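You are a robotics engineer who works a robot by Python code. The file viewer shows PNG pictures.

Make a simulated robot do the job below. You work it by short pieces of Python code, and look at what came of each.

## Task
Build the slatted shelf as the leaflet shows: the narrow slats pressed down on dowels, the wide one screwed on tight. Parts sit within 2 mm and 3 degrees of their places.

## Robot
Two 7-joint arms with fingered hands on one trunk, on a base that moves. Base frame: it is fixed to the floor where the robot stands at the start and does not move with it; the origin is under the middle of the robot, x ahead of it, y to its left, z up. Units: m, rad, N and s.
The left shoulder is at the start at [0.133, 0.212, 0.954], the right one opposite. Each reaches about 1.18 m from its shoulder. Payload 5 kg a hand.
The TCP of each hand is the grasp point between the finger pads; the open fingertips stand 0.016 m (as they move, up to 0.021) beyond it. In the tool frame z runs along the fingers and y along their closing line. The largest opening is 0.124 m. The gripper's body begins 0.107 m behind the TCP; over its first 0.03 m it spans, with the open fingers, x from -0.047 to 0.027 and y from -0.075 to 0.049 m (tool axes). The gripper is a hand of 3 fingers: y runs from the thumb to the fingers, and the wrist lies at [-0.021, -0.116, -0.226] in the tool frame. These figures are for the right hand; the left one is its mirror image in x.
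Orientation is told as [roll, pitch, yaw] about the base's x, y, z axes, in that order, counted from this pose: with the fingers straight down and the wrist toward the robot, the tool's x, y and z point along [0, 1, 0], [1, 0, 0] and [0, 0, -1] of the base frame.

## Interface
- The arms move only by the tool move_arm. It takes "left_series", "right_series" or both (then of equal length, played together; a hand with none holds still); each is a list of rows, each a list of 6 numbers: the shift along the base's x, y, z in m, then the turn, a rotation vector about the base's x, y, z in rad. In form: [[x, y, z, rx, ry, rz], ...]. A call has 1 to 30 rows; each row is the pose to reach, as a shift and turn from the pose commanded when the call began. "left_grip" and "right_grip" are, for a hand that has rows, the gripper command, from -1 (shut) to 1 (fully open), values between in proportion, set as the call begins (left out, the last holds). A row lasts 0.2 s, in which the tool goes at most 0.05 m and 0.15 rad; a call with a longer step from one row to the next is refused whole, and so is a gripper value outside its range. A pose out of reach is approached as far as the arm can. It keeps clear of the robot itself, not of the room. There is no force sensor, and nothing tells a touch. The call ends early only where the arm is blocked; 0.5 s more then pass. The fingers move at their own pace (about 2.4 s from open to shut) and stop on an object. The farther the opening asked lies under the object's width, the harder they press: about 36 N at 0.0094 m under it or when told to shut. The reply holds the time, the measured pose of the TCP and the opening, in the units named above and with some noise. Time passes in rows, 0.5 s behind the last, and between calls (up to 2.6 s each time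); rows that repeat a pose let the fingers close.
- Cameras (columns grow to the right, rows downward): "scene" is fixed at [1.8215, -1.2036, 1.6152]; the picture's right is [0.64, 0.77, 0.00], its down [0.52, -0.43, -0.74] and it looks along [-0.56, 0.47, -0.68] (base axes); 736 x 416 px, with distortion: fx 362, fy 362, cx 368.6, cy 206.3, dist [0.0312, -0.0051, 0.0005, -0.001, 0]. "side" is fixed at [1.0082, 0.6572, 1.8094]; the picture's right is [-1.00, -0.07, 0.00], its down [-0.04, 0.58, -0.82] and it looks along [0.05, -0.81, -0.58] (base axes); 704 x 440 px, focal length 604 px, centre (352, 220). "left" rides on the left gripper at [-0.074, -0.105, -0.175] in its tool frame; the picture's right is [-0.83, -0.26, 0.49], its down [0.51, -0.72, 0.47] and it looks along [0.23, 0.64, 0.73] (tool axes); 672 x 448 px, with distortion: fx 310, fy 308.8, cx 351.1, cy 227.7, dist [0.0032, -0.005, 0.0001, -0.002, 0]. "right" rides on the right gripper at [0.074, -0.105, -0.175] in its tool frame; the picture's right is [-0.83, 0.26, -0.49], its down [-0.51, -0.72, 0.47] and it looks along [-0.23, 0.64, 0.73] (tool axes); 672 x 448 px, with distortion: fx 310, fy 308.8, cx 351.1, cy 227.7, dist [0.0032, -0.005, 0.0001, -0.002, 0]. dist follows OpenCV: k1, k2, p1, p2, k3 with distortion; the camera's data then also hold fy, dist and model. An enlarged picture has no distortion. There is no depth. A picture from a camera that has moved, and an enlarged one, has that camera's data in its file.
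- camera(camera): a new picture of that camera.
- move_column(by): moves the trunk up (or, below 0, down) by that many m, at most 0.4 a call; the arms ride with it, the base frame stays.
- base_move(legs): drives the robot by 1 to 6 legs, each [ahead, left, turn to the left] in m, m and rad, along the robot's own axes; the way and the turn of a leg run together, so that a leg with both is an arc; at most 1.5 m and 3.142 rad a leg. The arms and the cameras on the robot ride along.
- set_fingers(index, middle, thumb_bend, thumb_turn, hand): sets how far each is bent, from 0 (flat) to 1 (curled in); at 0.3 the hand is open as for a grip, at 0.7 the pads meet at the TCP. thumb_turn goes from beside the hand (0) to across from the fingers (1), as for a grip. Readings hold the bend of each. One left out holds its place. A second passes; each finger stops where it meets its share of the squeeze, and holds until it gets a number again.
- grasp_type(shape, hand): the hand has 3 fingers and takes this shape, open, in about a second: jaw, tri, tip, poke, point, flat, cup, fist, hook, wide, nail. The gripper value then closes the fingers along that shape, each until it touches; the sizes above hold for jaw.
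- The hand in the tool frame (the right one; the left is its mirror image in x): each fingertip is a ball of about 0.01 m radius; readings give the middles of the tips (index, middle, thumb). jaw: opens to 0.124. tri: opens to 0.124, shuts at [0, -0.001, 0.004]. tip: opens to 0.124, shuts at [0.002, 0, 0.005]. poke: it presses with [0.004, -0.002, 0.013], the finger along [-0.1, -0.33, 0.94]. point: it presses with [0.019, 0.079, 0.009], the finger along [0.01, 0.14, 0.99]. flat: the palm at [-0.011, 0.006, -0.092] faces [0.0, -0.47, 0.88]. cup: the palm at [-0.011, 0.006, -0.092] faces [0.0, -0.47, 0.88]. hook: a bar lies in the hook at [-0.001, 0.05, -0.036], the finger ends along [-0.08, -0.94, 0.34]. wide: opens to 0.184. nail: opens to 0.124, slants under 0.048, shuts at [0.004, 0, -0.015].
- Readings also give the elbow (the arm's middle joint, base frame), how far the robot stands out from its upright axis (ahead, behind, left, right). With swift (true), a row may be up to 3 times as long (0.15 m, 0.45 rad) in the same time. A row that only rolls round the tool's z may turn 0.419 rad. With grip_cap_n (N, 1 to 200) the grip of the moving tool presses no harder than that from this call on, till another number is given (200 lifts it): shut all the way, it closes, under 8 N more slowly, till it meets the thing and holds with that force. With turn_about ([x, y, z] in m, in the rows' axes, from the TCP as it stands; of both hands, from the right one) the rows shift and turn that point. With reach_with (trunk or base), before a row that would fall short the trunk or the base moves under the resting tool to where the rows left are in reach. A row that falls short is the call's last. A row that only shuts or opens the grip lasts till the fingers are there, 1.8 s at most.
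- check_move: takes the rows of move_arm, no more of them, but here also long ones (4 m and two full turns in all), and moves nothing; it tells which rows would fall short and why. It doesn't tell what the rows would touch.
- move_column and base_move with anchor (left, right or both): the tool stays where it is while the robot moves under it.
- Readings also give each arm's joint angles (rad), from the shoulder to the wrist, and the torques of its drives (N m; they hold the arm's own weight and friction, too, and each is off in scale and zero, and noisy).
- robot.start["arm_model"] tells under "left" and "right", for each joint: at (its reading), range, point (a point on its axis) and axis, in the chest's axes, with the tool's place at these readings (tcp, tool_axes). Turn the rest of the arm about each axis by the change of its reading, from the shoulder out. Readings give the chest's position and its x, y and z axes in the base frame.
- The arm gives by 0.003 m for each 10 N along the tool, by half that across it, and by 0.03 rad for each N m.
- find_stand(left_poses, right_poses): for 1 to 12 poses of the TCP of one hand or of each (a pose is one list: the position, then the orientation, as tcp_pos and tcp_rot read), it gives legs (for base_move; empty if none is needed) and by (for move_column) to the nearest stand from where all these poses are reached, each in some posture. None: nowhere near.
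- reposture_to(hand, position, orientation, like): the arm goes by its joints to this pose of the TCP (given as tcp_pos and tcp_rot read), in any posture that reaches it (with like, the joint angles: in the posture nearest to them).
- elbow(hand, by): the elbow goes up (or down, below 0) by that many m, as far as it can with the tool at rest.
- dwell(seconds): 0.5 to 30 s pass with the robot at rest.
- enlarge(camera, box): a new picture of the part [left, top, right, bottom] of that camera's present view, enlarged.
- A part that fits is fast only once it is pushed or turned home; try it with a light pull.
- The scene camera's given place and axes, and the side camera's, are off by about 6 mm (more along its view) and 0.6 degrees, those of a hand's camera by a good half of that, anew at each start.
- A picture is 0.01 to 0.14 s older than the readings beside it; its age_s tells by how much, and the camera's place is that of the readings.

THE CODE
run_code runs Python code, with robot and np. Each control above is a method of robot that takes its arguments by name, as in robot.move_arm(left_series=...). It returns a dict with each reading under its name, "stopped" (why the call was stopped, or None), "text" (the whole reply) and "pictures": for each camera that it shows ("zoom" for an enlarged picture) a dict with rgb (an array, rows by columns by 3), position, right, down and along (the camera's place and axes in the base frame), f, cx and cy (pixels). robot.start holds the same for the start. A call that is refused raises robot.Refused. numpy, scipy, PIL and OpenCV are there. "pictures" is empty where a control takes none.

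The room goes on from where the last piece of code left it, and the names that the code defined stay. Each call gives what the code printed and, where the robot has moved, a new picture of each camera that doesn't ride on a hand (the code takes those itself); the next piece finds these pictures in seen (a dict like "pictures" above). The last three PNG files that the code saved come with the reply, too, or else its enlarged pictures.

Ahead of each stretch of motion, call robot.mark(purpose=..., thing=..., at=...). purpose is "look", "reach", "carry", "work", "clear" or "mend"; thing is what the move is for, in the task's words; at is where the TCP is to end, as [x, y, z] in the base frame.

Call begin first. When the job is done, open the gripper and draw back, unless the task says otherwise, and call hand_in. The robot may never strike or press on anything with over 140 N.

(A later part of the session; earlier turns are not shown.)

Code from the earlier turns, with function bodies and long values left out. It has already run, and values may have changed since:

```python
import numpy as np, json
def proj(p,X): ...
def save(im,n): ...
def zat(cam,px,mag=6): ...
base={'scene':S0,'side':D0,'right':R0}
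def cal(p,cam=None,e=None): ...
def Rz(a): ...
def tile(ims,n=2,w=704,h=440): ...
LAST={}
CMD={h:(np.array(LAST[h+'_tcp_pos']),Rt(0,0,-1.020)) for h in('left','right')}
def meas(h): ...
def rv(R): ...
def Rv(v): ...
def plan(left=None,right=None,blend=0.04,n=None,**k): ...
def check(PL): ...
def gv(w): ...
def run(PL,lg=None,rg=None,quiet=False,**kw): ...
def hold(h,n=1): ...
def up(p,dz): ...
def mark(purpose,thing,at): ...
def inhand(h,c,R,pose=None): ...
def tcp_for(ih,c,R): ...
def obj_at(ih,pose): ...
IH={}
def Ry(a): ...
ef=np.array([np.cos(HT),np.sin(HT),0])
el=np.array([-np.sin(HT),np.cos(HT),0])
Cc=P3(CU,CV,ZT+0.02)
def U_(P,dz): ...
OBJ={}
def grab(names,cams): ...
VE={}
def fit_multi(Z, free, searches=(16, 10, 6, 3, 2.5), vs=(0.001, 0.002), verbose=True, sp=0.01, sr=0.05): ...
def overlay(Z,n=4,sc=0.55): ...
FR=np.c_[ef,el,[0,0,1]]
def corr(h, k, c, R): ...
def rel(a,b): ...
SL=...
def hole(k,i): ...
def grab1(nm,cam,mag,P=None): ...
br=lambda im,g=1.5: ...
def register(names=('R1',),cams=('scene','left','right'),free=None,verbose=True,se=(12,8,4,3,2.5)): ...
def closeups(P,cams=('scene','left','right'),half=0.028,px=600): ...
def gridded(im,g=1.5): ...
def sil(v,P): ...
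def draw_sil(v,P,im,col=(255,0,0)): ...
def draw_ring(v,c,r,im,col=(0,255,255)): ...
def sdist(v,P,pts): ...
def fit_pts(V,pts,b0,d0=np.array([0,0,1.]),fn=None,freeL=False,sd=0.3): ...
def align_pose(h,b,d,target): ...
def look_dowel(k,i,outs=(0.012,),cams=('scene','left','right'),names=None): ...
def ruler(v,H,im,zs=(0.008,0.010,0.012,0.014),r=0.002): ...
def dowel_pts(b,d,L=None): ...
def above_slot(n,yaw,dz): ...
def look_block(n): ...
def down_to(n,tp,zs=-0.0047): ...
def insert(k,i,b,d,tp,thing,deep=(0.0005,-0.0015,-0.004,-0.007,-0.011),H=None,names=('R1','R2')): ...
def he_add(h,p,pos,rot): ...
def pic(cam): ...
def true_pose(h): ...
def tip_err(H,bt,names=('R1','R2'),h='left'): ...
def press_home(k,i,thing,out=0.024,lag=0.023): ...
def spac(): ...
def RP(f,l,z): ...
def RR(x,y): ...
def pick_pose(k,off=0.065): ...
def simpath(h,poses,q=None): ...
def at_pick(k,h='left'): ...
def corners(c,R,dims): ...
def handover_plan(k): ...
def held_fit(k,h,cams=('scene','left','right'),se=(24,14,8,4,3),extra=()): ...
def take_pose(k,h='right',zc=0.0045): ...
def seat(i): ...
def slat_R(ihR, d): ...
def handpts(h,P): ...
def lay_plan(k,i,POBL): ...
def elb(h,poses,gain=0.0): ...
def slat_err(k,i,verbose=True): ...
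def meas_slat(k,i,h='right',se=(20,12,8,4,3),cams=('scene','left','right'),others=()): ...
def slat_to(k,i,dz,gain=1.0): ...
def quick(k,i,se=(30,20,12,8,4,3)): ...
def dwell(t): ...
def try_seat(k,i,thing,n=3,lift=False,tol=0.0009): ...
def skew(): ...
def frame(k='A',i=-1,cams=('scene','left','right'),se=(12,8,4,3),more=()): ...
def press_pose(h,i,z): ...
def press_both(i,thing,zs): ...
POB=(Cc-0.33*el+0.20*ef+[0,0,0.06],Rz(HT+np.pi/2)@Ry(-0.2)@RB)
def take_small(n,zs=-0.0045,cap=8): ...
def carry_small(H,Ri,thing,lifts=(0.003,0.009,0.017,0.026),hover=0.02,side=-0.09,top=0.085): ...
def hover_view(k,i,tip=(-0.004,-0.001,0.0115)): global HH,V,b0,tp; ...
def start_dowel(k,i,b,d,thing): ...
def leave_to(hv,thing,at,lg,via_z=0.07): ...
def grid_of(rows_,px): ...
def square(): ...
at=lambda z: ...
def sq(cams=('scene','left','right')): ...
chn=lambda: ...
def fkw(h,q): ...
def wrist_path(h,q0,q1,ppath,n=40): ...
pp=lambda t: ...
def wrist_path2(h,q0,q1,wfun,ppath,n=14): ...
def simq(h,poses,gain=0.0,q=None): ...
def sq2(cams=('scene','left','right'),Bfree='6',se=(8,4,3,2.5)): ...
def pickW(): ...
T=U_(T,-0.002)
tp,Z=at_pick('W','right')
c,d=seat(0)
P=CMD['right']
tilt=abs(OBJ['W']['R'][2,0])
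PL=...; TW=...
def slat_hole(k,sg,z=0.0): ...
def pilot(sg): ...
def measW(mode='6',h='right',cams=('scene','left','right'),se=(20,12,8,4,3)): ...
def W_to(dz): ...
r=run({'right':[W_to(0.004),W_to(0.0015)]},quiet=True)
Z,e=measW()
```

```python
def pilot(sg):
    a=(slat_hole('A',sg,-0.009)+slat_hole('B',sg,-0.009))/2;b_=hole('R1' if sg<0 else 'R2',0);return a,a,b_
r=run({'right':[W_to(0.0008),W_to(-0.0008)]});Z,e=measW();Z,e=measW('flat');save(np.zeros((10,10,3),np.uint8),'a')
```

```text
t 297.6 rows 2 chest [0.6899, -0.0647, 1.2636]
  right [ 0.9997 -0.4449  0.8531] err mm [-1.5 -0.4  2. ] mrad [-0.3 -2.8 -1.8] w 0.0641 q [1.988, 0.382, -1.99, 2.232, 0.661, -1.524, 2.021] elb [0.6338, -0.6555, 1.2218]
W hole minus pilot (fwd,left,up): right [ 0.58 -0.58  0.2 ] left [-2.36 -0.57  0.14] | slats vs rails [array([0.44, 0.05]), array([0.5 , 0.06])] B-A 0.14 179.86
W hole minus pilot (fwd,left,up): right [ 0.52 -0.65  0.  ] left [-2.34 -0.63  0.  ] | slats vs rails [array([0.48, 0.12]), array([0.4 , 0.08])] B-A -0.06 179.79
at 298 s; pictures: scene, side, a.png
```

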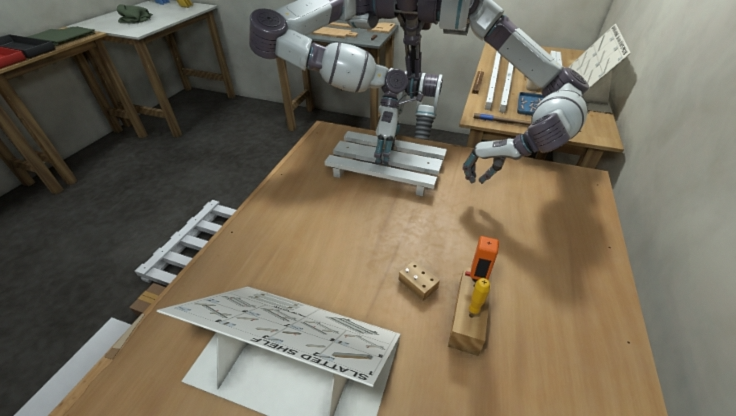

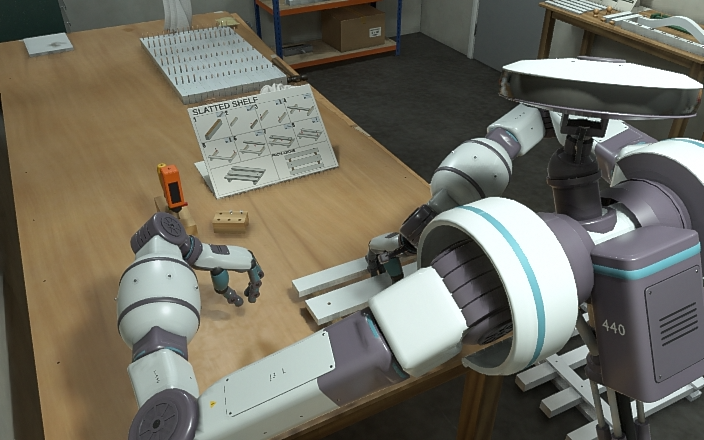

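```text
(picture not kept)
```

```python
def W_fix(g=1.0,dz=0.0):
    P=CMD['right'];Q=W_to(0);dp=Q[0]-P[0];dp[2]=0;yaw=rv(Q[1]@P[1].T)[2];print('fix',(FR.T@dp*1000).round(2),round(yaw*1000,1))
    return P[0]+g*dp+[0,0,dz],Rz(g*yaw)@P[1]
r=run({'right':[W_fix(0.9,0.0005)]},quiet=True);Z,e=measW('flat');save(np.zeros((10,10,3),np.uint8),'a')
```

```text
fix [0.95 0.62 0.  ] -9.2
W hole minus pilot (fwd,left,up): right [ 0.19 -0.91  0.  ] left [-1.54 -0.89  0.  ] | slats vs rails [array([0.61, 0.19]), array([0.32, 0.17])] B-A -0.24 179.82
at 298 s; pictures: scene, side, a.png
```

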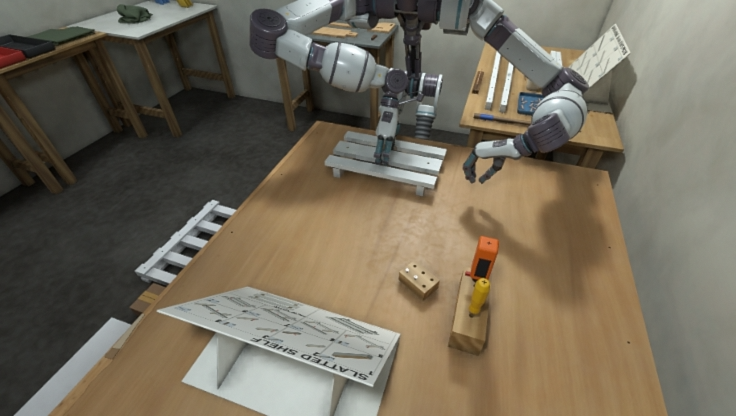

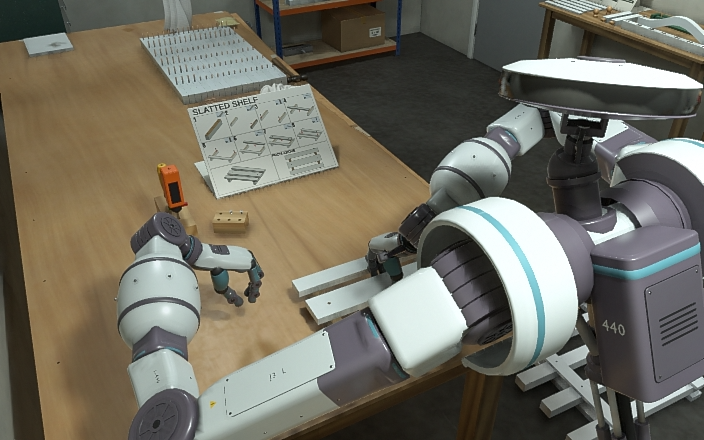

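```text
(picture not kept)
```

```python
r=run({'right':[W_fix(0.9)]},quiet=True);Z,e=measW('flat');save(np.zeros((10,10,3),np.uint8),'a')
print((FR.T@(true_pose('right')[0]-CMD['right'][0])*1000).round(1),(FR.T@(OBJ['A']['c']-Cc)*1000).round(1),(FR.T@OBJ['A']['R'][:,0]*1000).round(1))
```

```text
fix [0.7  0.89 0.  ] -5.6
W hole minus pilot (fwd,left,up): right [0.1  0.24 0.  ] left [-0.08  0.24  0.  ] | slats vs rails [array([0.4 , 0.01]), array([-0.16, -0.05])] B-A -0.2 179.97
[-0.5 -2.4  0.4] [-95.    0.3  29. ] [   -7.6 -1000.      0. ]
at 299 s; pictures: scene, side, a.png
```

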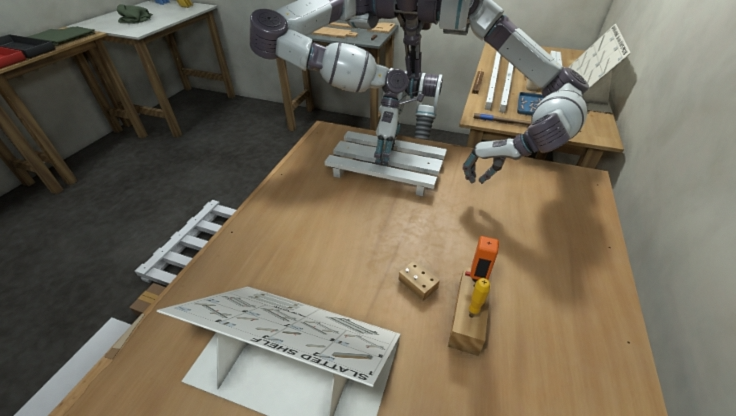

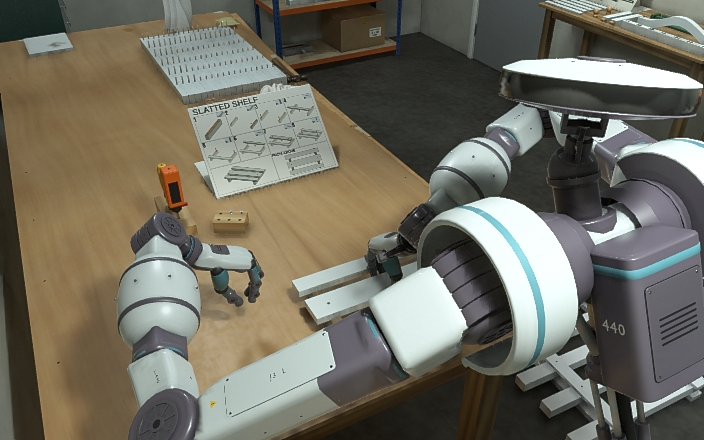

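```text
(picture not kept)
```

```python
P=CMD['right'];mark('clear','wide slat',up(P[0],0.04))
Q=(P[0]+[0,0,-0.0025]-0.0006*el,P[1])
r=run({'right':[Q]},quiet=True)
r=run({'right':[Q,Q]},rg=gv(0.080));print(r['right_fingertips'])
Z,e=measW('flat',h=None,se=(12,8,4,3));save(overlay(Z),'a')
```

```text
t 301.0 rows 2 chest [0.6894, -0.0642, 1.2636]
  right [ 1.0016 -0.4451  0.8499] err mm [-1.   0.3  0.8] mrad [-3.1  3.8 -4.5] w 0.0817 q [1.988, 0.372, -1.99, 2.224, 0.674, -1.534, 2.033] elb [0.6374, -0.6522, 1.2247]
[[0.0088, 0.0489, 0.0051], [-0.0164, 0.0512, 0.0046], [0.0006, -0.0524, 0.0043]]
W hole minus pilot (fwd,left,up): right [-0.71  0.32  0.  ] left [-0.23  0.32  0.  ] | slats vs rails [array([0.39, 0.07]), array([ 0.29, -0.02])] B-A -0.02 179.68
at 301 s; pictures: scene, side, a.png
```

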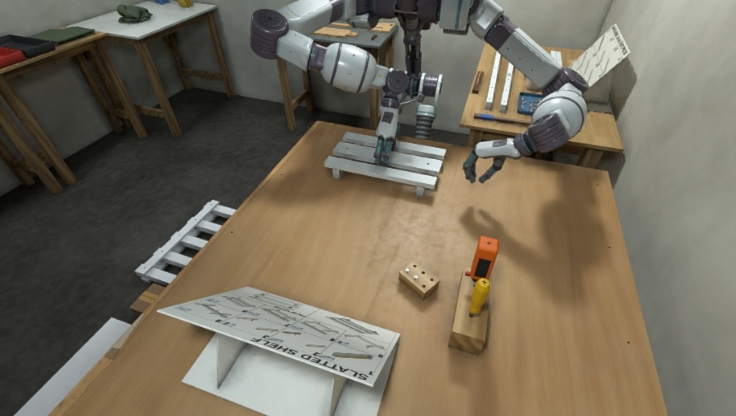

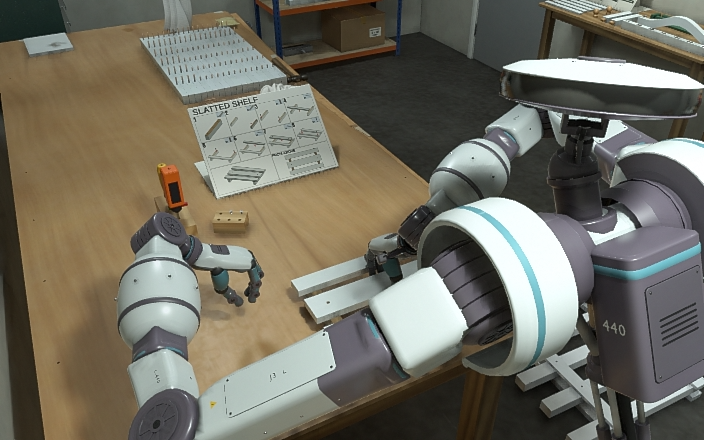

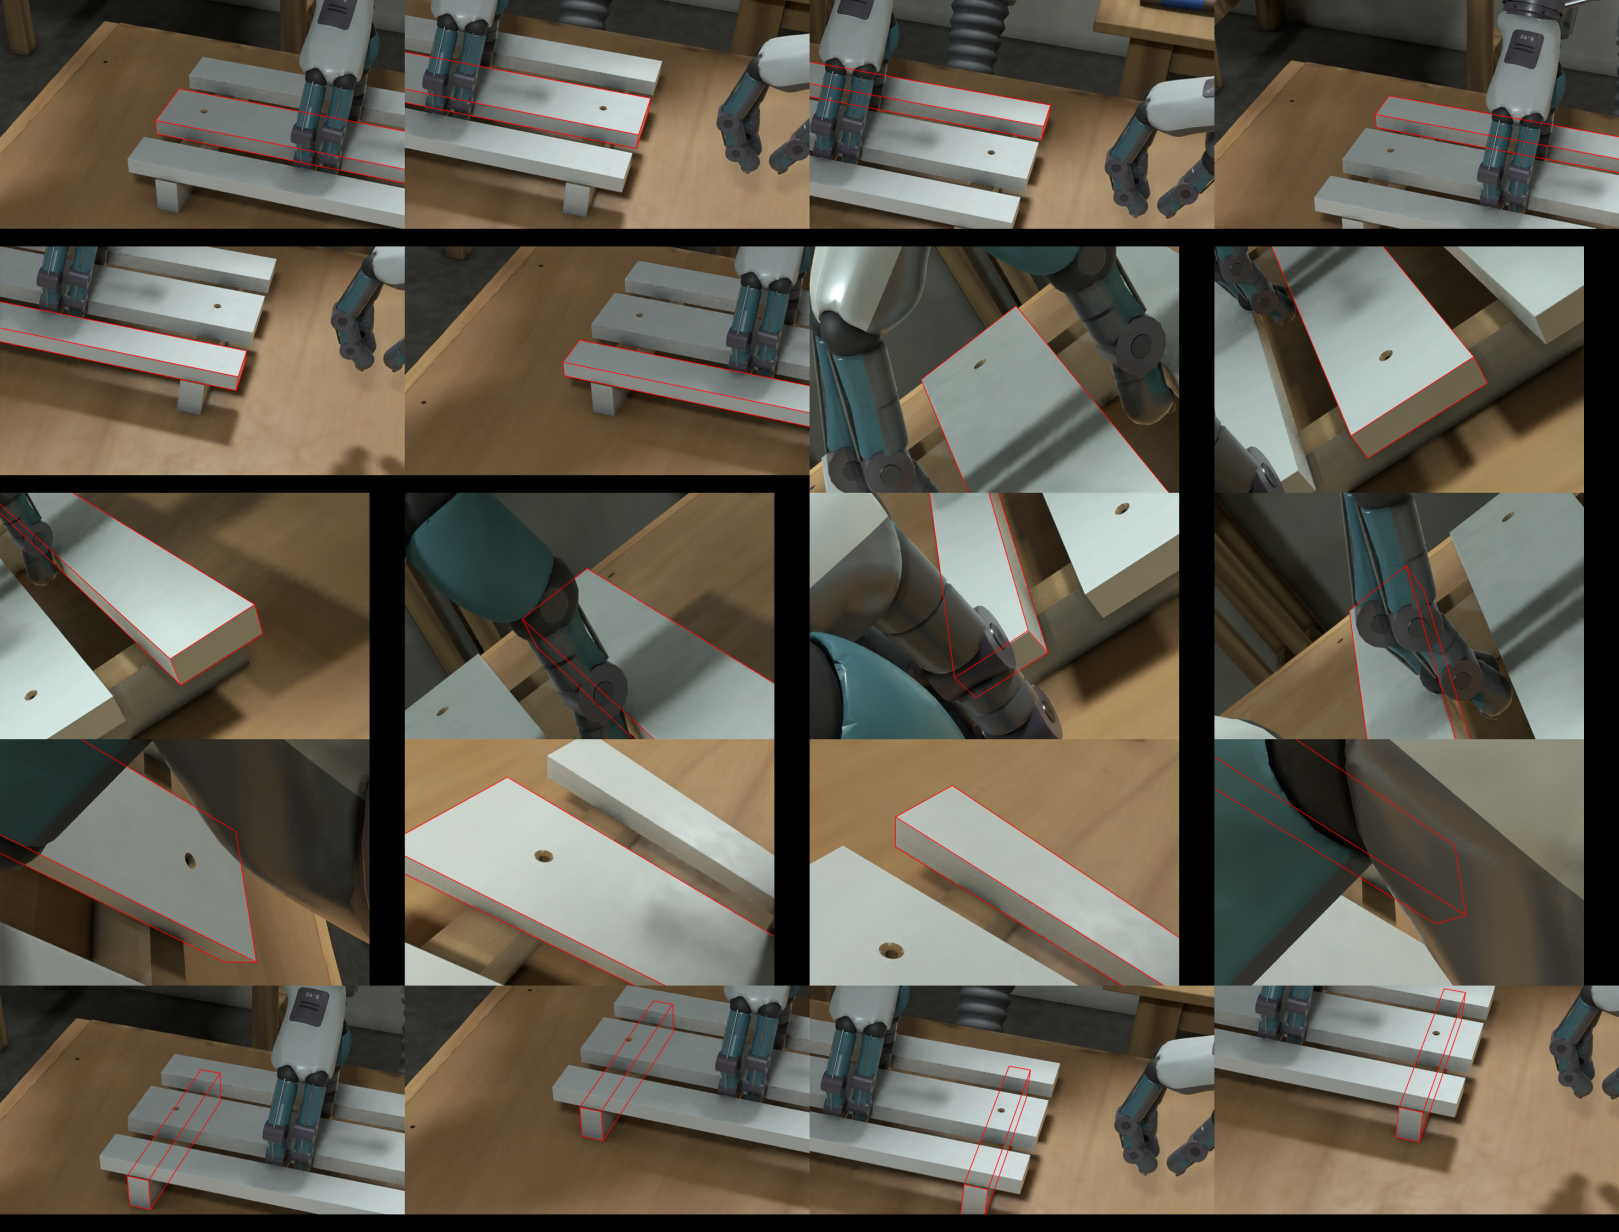

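```python
def upd(r): LAST.update({k:v for k,v in r.items() if k not in('pictures','text')});return r
print((FR.T@(OBJ['A']['c']-Cc)*1000).round(1),'driver',FR.T@(np.array([1.571,-0.668,1.022])-Cc))
hv=above_slot('S2',np.radians(-70),0.024);P=CMD['right'];Q=CMD['left']
fr=[U_(P,s_) for s_ in(0.004,0.012,0.024,0.038)];CMD['right']=fr[-1];rot=rv(POB[1]@P[1].T)
PL=plan(right=[U_(P,0.09),(up(POB[0],0.06)+0.07*el-0.04*ef,Rv(0.8*rot)@P[1]),POB],left=[(Q[0]+[0,0,0.05]+0.05*ef-0.02*el,Rv(0.15*rv(hv[1]@Q[1].T))@Q[1]),U_(hv,0.07),hv],blend=0.05,v0=0.014,v1=0.004)
CMD['right']=P;PL['right']=fr+PL['right'];PL['left']=PL['left']+[PL['left'][-1]]*4
# let the left hand use the whole time
PL['left']=plan(left=[(Q[0]+[0,0,0.05]+0.05*ef-0.02*el,Rv(0.15*rv(hv[1]@Q[1].T))@Q[1]),U_(hv,0.07),hv],blend=0.05,v0=0.008,v1=0.004,n=len(PL['right']))['left']
c=check(PL);print(simq('right',PL['right'])[::2]);print(elb('left',PL['left'])[:,2:].T)
DRV=np.array([1.571,-0.668,1.022])
print('driver clearance',[round(float(np.min(np.linalg.norm(handpts('left',p)-np.c_[np.full(6,DRV[0]),np.full(6,DRV[1]),np.clip(handpts('left',p)[:,2],0.8,1.022)],axis=1))),2) for p in PL['left']])
```

```text
[-89.9  -1.3  29. ] driver [0.4844 0.3725 0.2064]
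20 rows: every row is in reach
left fingertips at the last pose, as now bent (base frame): [[1.449, -0.761, 0.851], [1.472, -0.753, 0.851], [1.447, -0.731, 0.853]]
right fingertips at the last pose, as now bent (base frame): [[0.86, -0.759, 0.88], [0.874, -0.779, 0.882], [0.78, -0.818, 0.862]]
[[ 1.99  0.37 -1.99  2.22  0.68 -1.53  2.03  0.    1.23]
 [ 2.02  0.38 -1.96  2.24  0.71 -1.54  2.02  0.    1.24]
 [ 2.06  0.39 -1.92  2.26  0.78 -1.56  2.    0.    1.26]
 [ 2.13  0.53 -1.92  2.31  0.76 -1.4   1.81  0.    1.29]
 [ 2.17  0.74 -1.99  2.3   0.71 -1.07  1.48  0.    1.3 ]
 [ 2.24  0.89 -2.08  2.21  0.82 -0.71  1.08  0.    1.31]
 [ 2.43  0.9  -2.34  2.07  1.3  -0.33  0.43  0.    1.36]
 [ 2.26  1.01 -2.13  1.87  2.12 -0.49 -0.69  0.    1.3 ]
 [ 2.04  1.01 -1.91  1.63  2.39 -0.79 -1.23  0.    1.25]
 [ 1.95  0.96 -1.84  1.45  2.48 -0.97 -1.49  0.    1.22]]
[[1.04 1.04 1.04 1.04 1.04 1.04 1.03 1.03 1.03 1.04 1.04 1.04 1.05 1.06 1.07 1.08 1.08 1.08 1.07 1.07]
 [0.51 0.52 0.54 0.56 0.59 0.63 0.66 0.69 0.72 0.74 0.77 0.79 0.81 0.83 0.86 0.84 0.78 0.76 0.74 0.74]]
driver clearance [0.41, 0.4, 0.39, 0.37, 0.34, 0.31, 0.28, 0.25, 0.22, 0.2, 0.18, 0.16, 0.15, 0.14, 0.14, 0.14, 0.14, 0.14, 0.14, 0.14]
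at 301 s; pictures: scene, side
```

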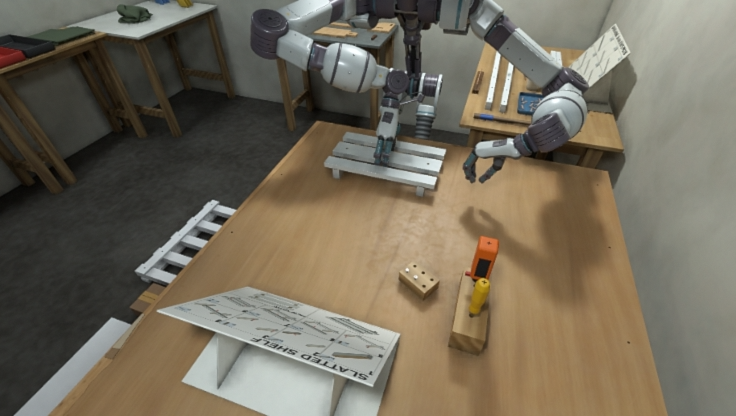

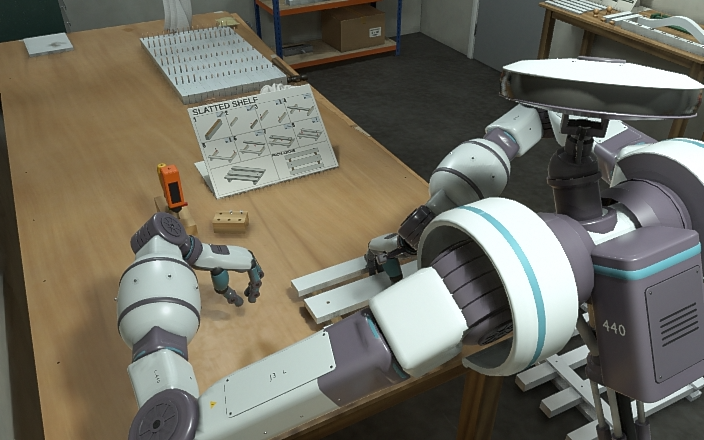

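```python
tp=true_pose('right');print('W in tool',(tp[1].T@(OBJ['W']['c']-tp[0])*1000).round(1))
rows_=[]
for s_ in(0.052,-0.052):
    Pp=tp[0]+s_*ef;V=closeups(Pp,('scene','left','right'),half=0.04,px=550);rows_.append([br(v['rgb'],1.7) for v in V])
save(grid_of(rows_,550),'a')
```

```text
W in tool [-2.7  3.1  5.4]
at 301 s; pictures: a.png
```

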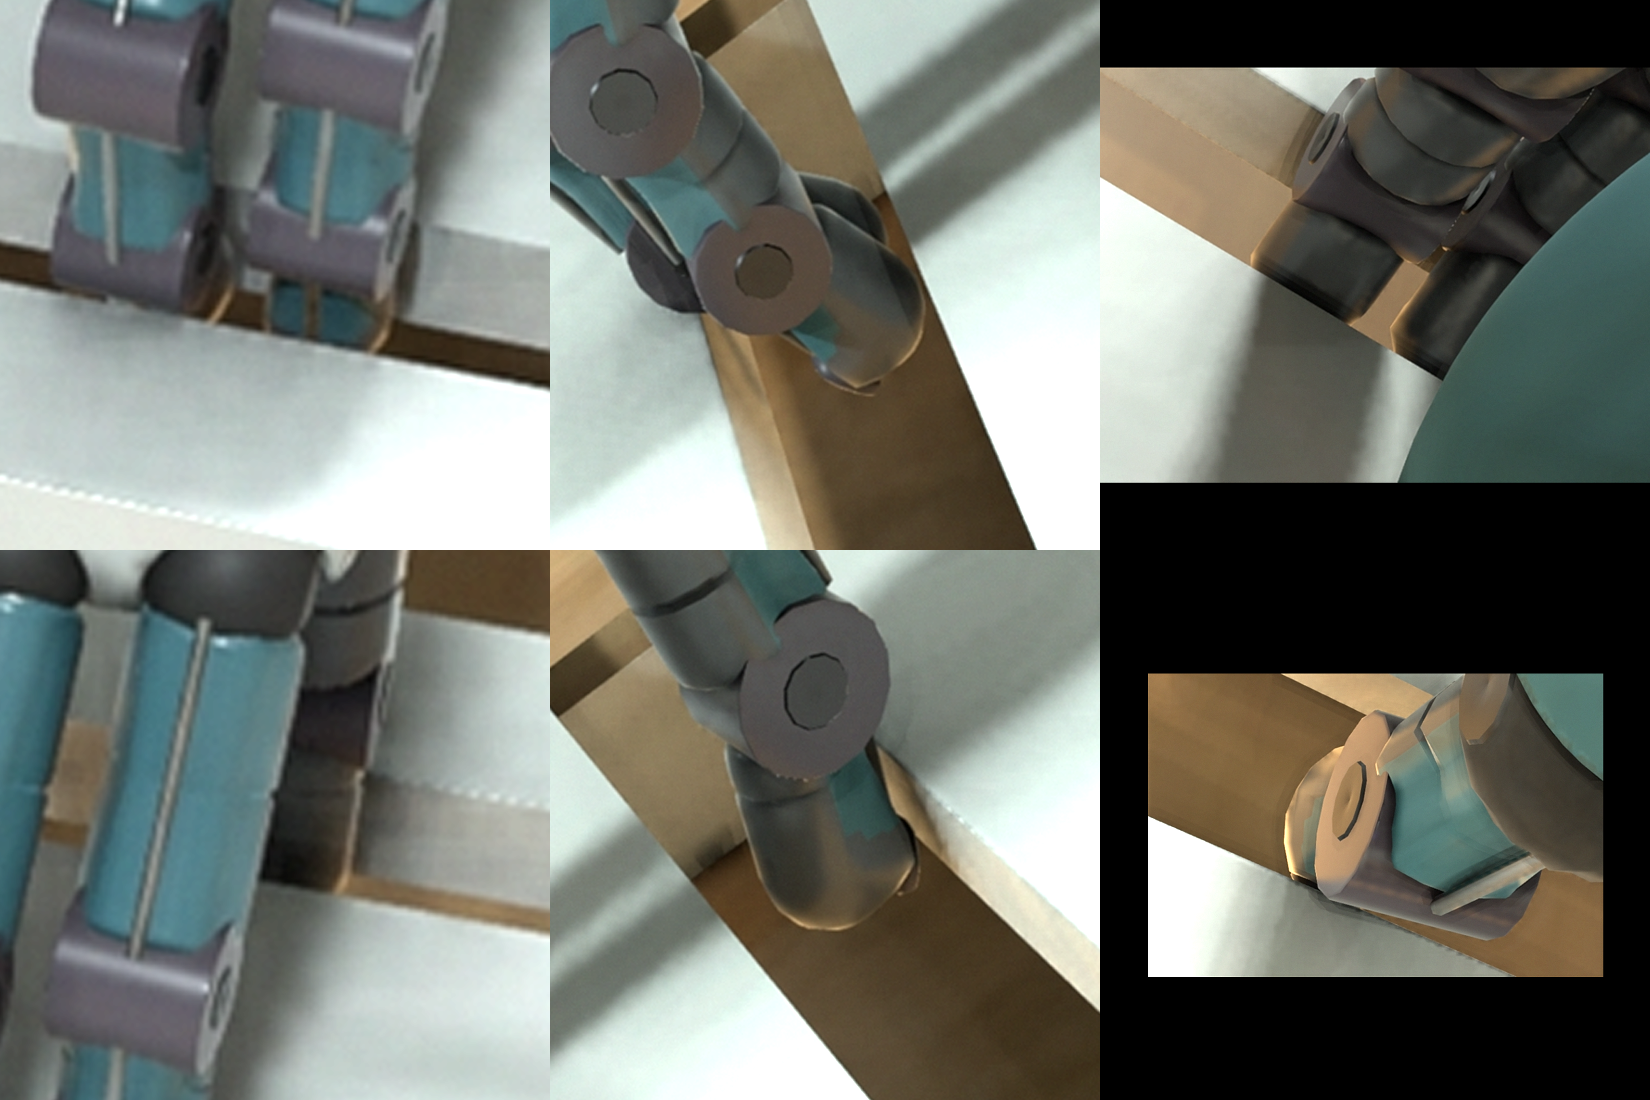

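```python
r=upd(robot.grasp_type(shape='nail',hand='left'))
PL['right'][1]=(PL['right'][1][0]+0.0006*ef,PL['right'][1][1]);PL['right'][2]=(PL['right'][2][0]+0.001*ef,PL['right'][2][1]);PL['right'][3]=(PL['right'][3][0]+0.001*ef,PL['right'][3][1])
mark('reach','first screw',SL['S2'])
r=run(PL,lg=gv(0.02))
Z,e=measW('flat',h=None,cams=('scene','right'),se=(12,8,4,3));save(overlay(Z),'b');rel('R1','R2')
tp,Zb=look_block('S2')
V=closeups(up(SL['S2'],0.005),('scene','left'),half=0.03,px=700);save(grid_of([[gridded(v['rgb'],1.2) for v in V]],700),'a')
```

```text
t 307.1 rows 20 chest [0.6892, -0.0637, 1.2668]
  left [ 1.4531 -0.7461  0.8532] err mm [ 0.8 -0.6 -2.3] mrad [1.8 3.8 1.7] w 0.0198 q [1.532, 0.386, -0.691, 0.757, 0.829, -1.005, -0.08] elb [1.2317, -0.2371, 1.0715]
  right [ 0.8224 -0.7933  0.8766] err mm [-0.9 -1.4  1. ] mrad [ 6.3 -0.9 -2.9] w 0.0804 q [1.848, 0.962, -1.71, 1.405, 2.414, -1.038, -1.489] elb [0.3614, -0.6354, 1.2025]
W hole minus pilot (fwd,left,up): right [-1.24  0.18  0.  ] left [-0.38  0.18  0.  ] | slats vs rails [array([0.78, 0.11]), array([0.47, 0.12])] B-A 0.96 179.87
R2 in R1 [  0.43 309.99   0.  ] [0.  0.  0.6]
 view left [-0.8  0.5  0.3 -1.4 -0.7 -3.1]
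  [('le', 'blk', 57, 121), ('sc', 'blk', 27, 80)]
tcp vs cmd [ 1.1 -0.7 -2. ] S2 in tool [-4.2 -2.2 22. ] tips [[-0.0045, 0.0199, -0.0149], [0.0123, -0.0041, -0.0577], [-0.0028, -0.0211, -0.0165]]
at 307 s; pictures: scene, side, b.png, a.png
```

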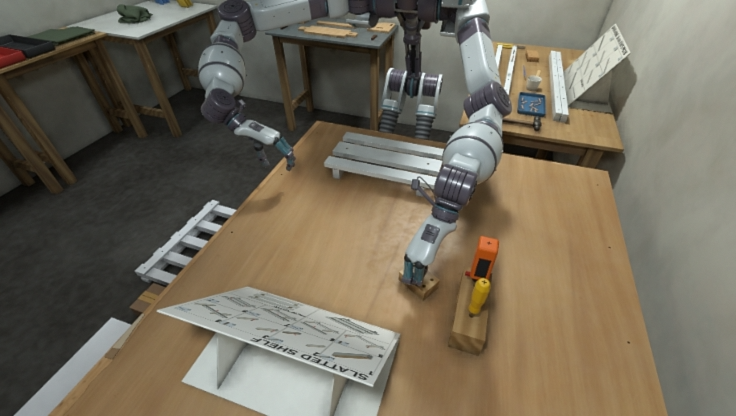

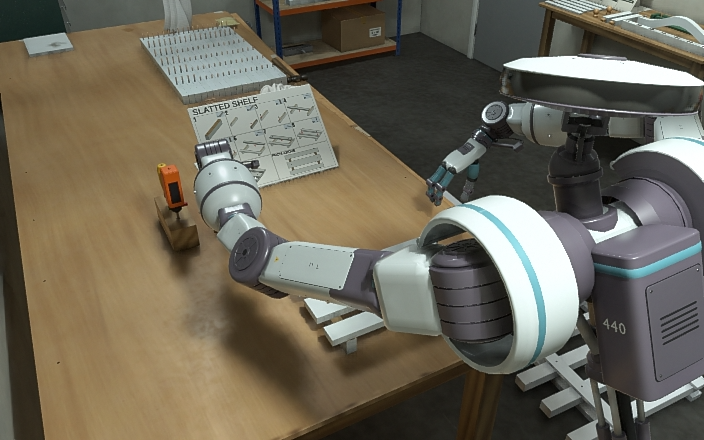

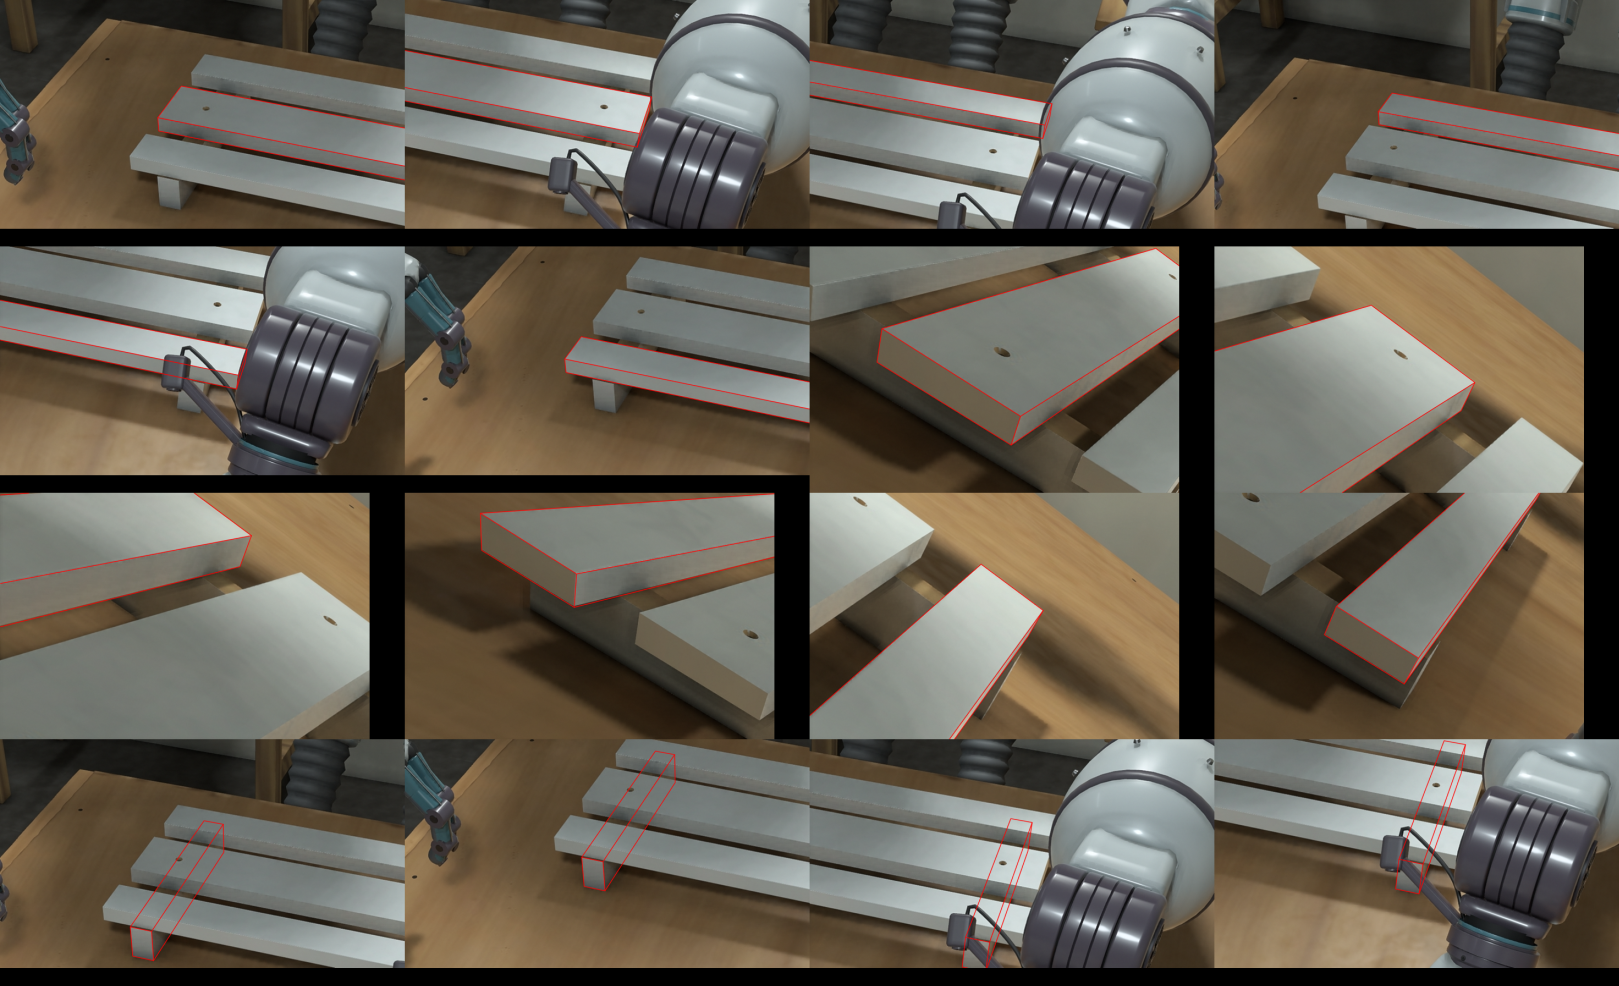

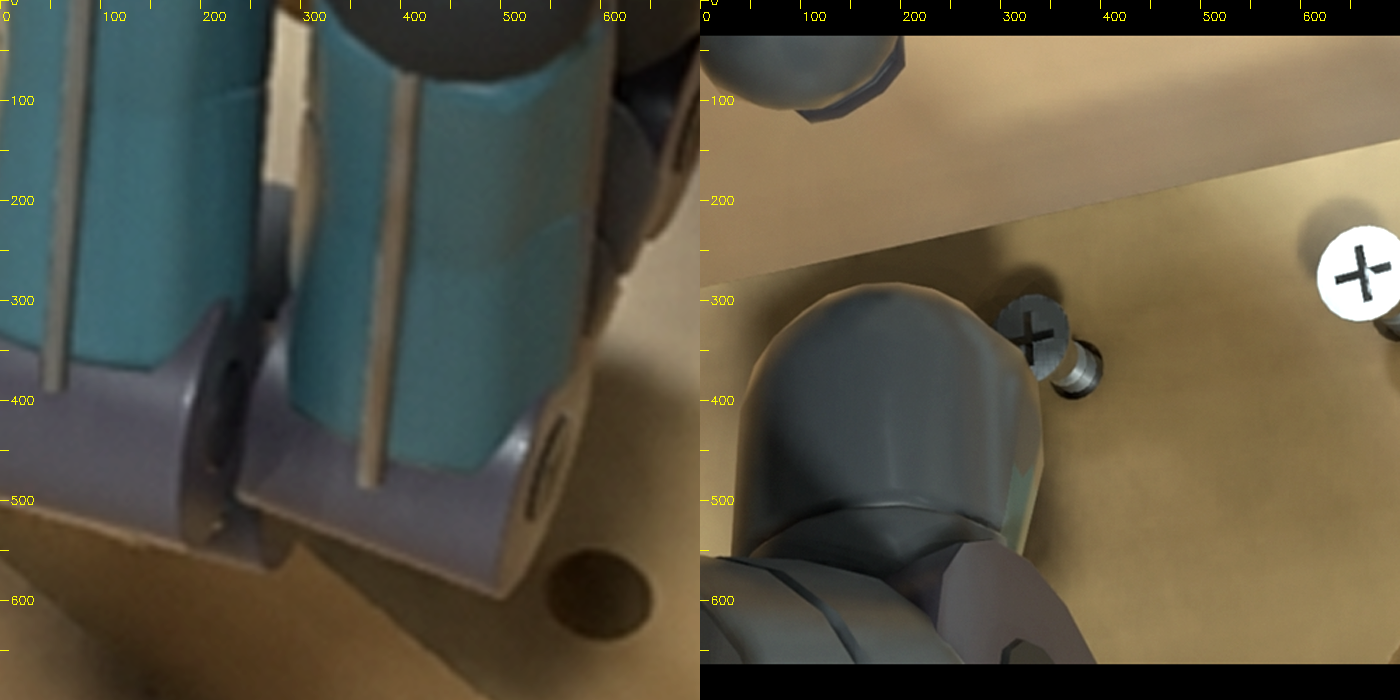

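```python
V=closeups(up(0.5*(SL['S2']+SL['S1']),0.005),('left',),half=0.03,px=900);v=V[0];im=gridded(v['rgb'],1.2)
for n in('S1','S2'):
    draw_ring(v,SL[n],0.0025,im);draw_ring(v,up(SL[n],0.009),0.004,im,(255,0,0))
for n in('D1','D2','D3','D4'): draw_ring(v,SL[n],0.0045,im)
save(im,'a')
z=zat('side',proj(cal(base['side'],'side'),np.array([1.40,-0.93,0.92]))[0],3.5);save(br(z['rgb'],1.1),'b')
```

```text
at 307 s; pictures: a.png, b.png
```

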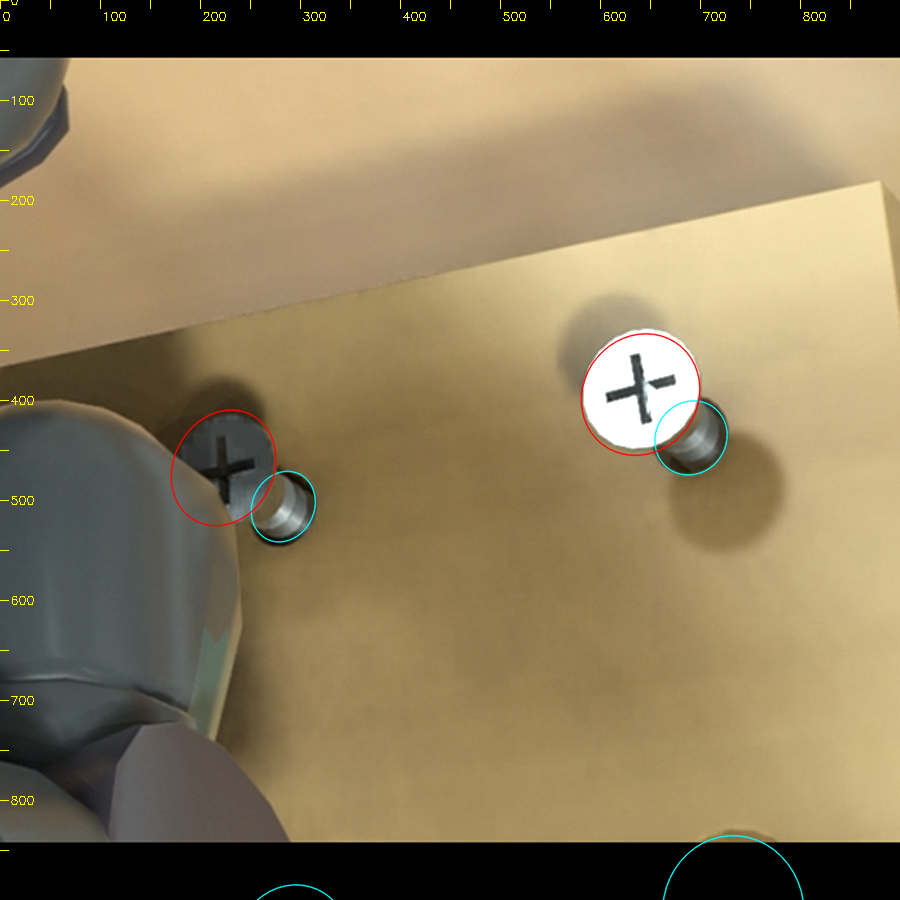

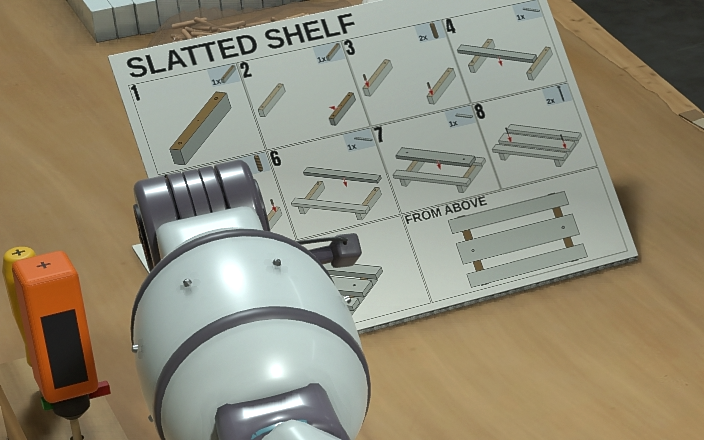

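```python
take_small('S2',zs=-0.0052,cap=6)
```

```text
view left [-0.8  0.4  0.3 -1.4 -0.7 -3.3]
  [('le', 'blk', 58, 117), ('sc', 'blk', 24, 77)]
tcp vs cmd [ 1.1 -0.8 -1.9] S2 in tool [-4.2 -2.2 22.1] tips [[-0.0045, 0.0199, -0.0149], [0.0123, -0.0041, -0.0577], [-0.0028, -0.0211, -0.0165]]
t 308.0 rows 3 chest [0.6891, -0.0634, 1.2668]
  left [ 1.4508 -0.745   0.8295] err mm [-0.5 -0.2  1.3] mrad [1.8 3.8 1.7] w 0.0198 q [1.513, 0.374, -0.688, 0.728, 0.827, -0.969, -0.098] elb [1.2229, -0.238, 1.0622]
 view left [-0.2  1.  -0.5 -0.5 -1.  -2.1]
  [('le', 'blk', 52, 86), ('sc', 'blk', 18, 61)]
tcp vs cmd [0.9 0.4 0.5] S2 in tool [-3.8 -0.  -2.8] tips [[-0.0045, 0.0199, -0.0149], [0.0123, -0.0041, -0.0577], [-0.0028, -0.0211, -0.0165]]
 view left [ 0.3  0.3 -0.3 -0.7 -1.1 -1.5]
  [('le', 'blk', 50, 90), ('sc', 'blk', 20, 62)]
tcp vs cmd [ 0.2 -0.9  1.2] S2 in tool [-2.4 -2.  -4.5] tips [[-0.0045, 0.0199, -0.0149], [0.0123, -0.0041, -0.0577], [-0.0028, -0.0211, -0.0165]]
t 310.1 rows 1 chest [0.689, -0.0634, 1.2668]
  left [ 1.4502 -0.7462  0.8272] err mm [-1.2 -0.5  1.4] mrad [-0.1  3.2  1.7] w 0.0025 q [1.517, 0.367, -0.688, 0.716, 0.827, -0.962, -0.103] elb [1.2263, -0.238, 1.0607]
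 view left [ 0.3  0.5  0.4 -1.  -1.3 -1.5]
  [('le', 'blk', 46, 96), ('sc', 'blk', 21, 63)]
tcp vs cmd [ 0.6 -0.7  0.8] S2 in tool [-2.9 -1.9 -4.9] tips [[-0.0068, 0.0097, -0.013], [0.0136, -0.005, -0.062], [-0.0028, -0.0131, -0.0178]]
at 310 s; pictures: scene, side, a.png
```

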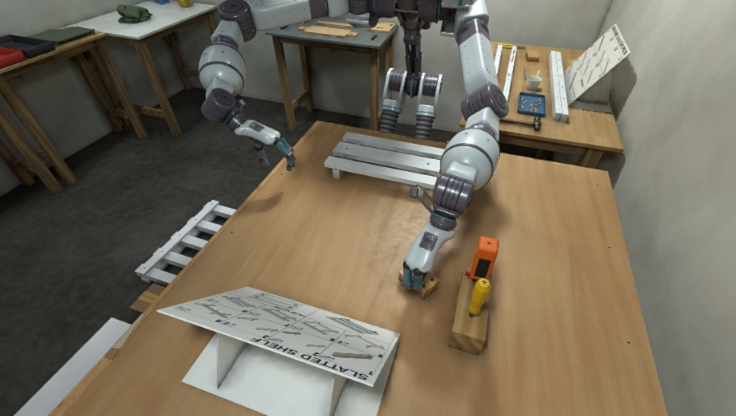

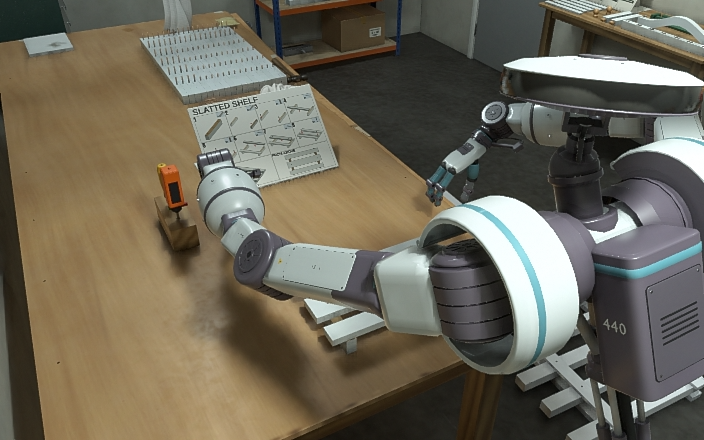

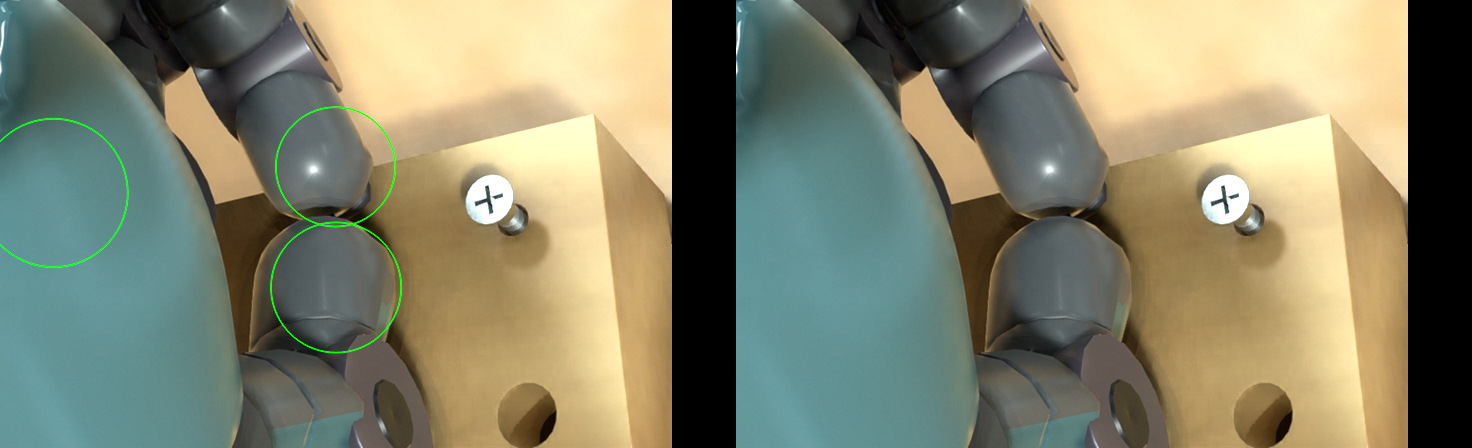

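```python
P=CMD['left'];mark('carry','first screw',up(slat_hole('W',1,0.009),0.02))
r=run({'left':[U_(P,s_) for s_ in(0.003,0.008,0.015)]});print(r['left_fingertips'])
base['left']=pic('left');base['right']=pic('right');VE.clear()
V=closeups(up(SL['S2'],0.01),('scene','left','right'),half=0.025,px=600);save(grid_of([[gridded(v['rgb'],1.3) for v in V]],600),'a')
```

```text
t 311.2 rows 3 chest [0.6892, -0.0639, 1.2638]
  left [ 1.4503 -0.7457  0.8426] err mm [-1.1  0.   1.8] mrad [0.6 1.3 1.7] w 0.0002 q [1.532, 0.389, -0.712, 0.756, 0.841, -0.988, -0.073] elb [1.2328, -0.2299, 1.0663]
[[-0.0077, 0.0079, -0.015], [0.0135, -0.0037, -0.0704], [-0.0029, -0.0111, -0.0168]]
at 311 s; pictures: scene, side, a.png
```

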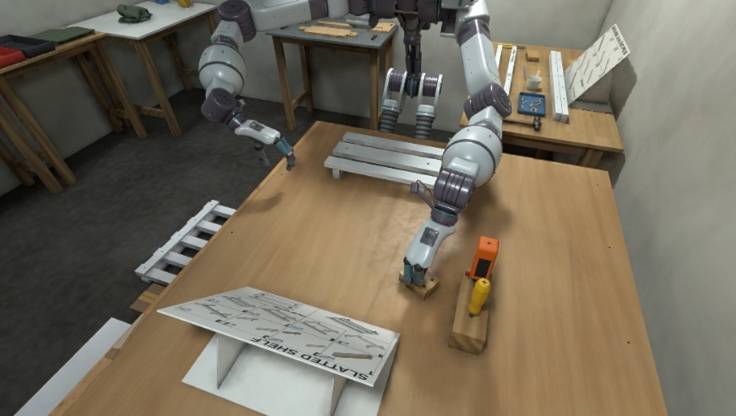

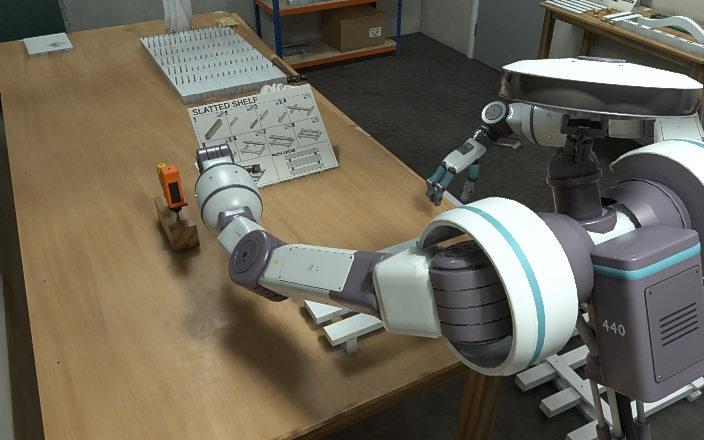

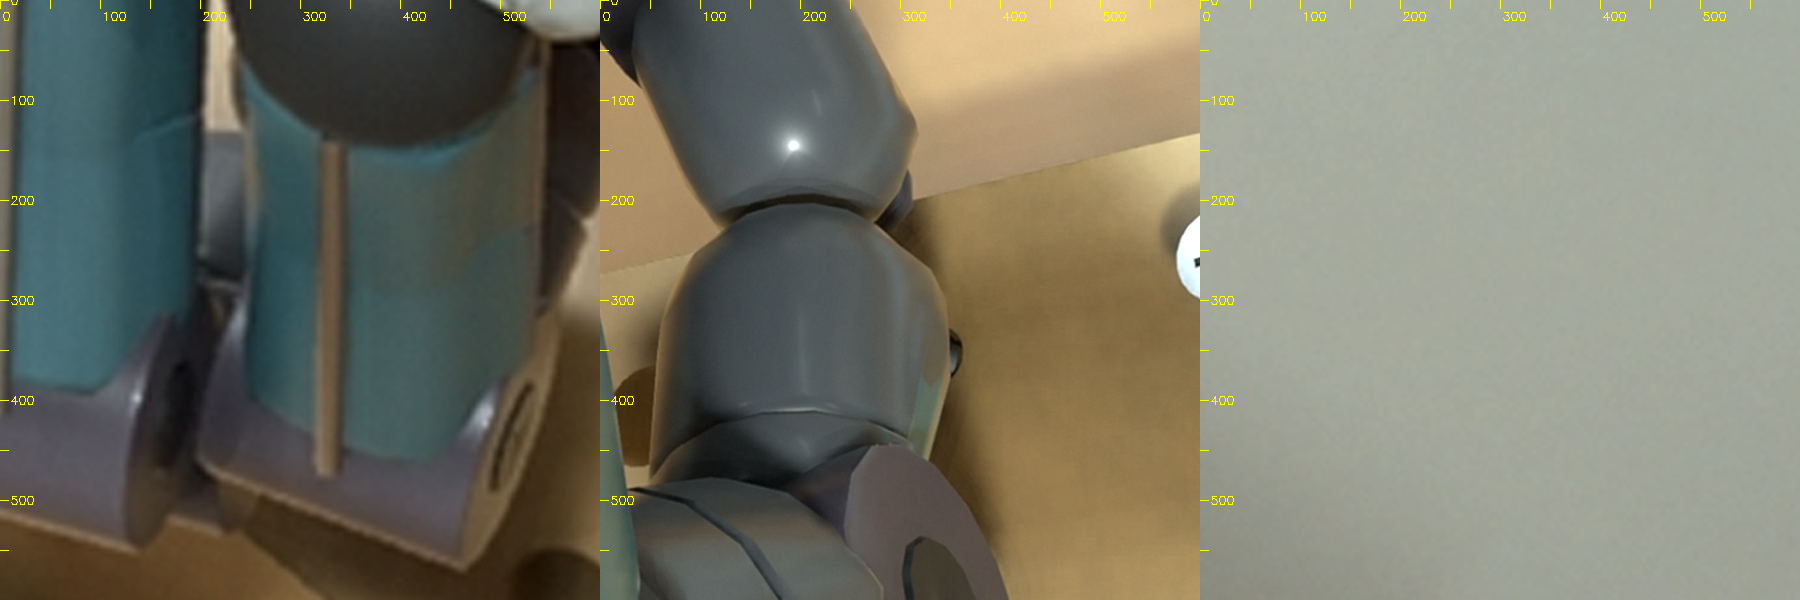

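```python
ims=[]
for cam,mag in(('side',6),('scene',6),('right',3),('left',6)):
    P_=up(SL['S2'],0.008);z=zat(cam,proj(cal(base[cam],cam),P_)[0],mag);q=cal(z);im=br(z['rgb'],1.3).copy()
    draw_ring(q,SL['S2'],0.0025,im);draw_ring(q,up(SL['S2'],0.009),0.004,im,(255,0,0));ims.append(im)
save(tile(ims),'a')
```

```text
at 311 s; pictures: a.png
```

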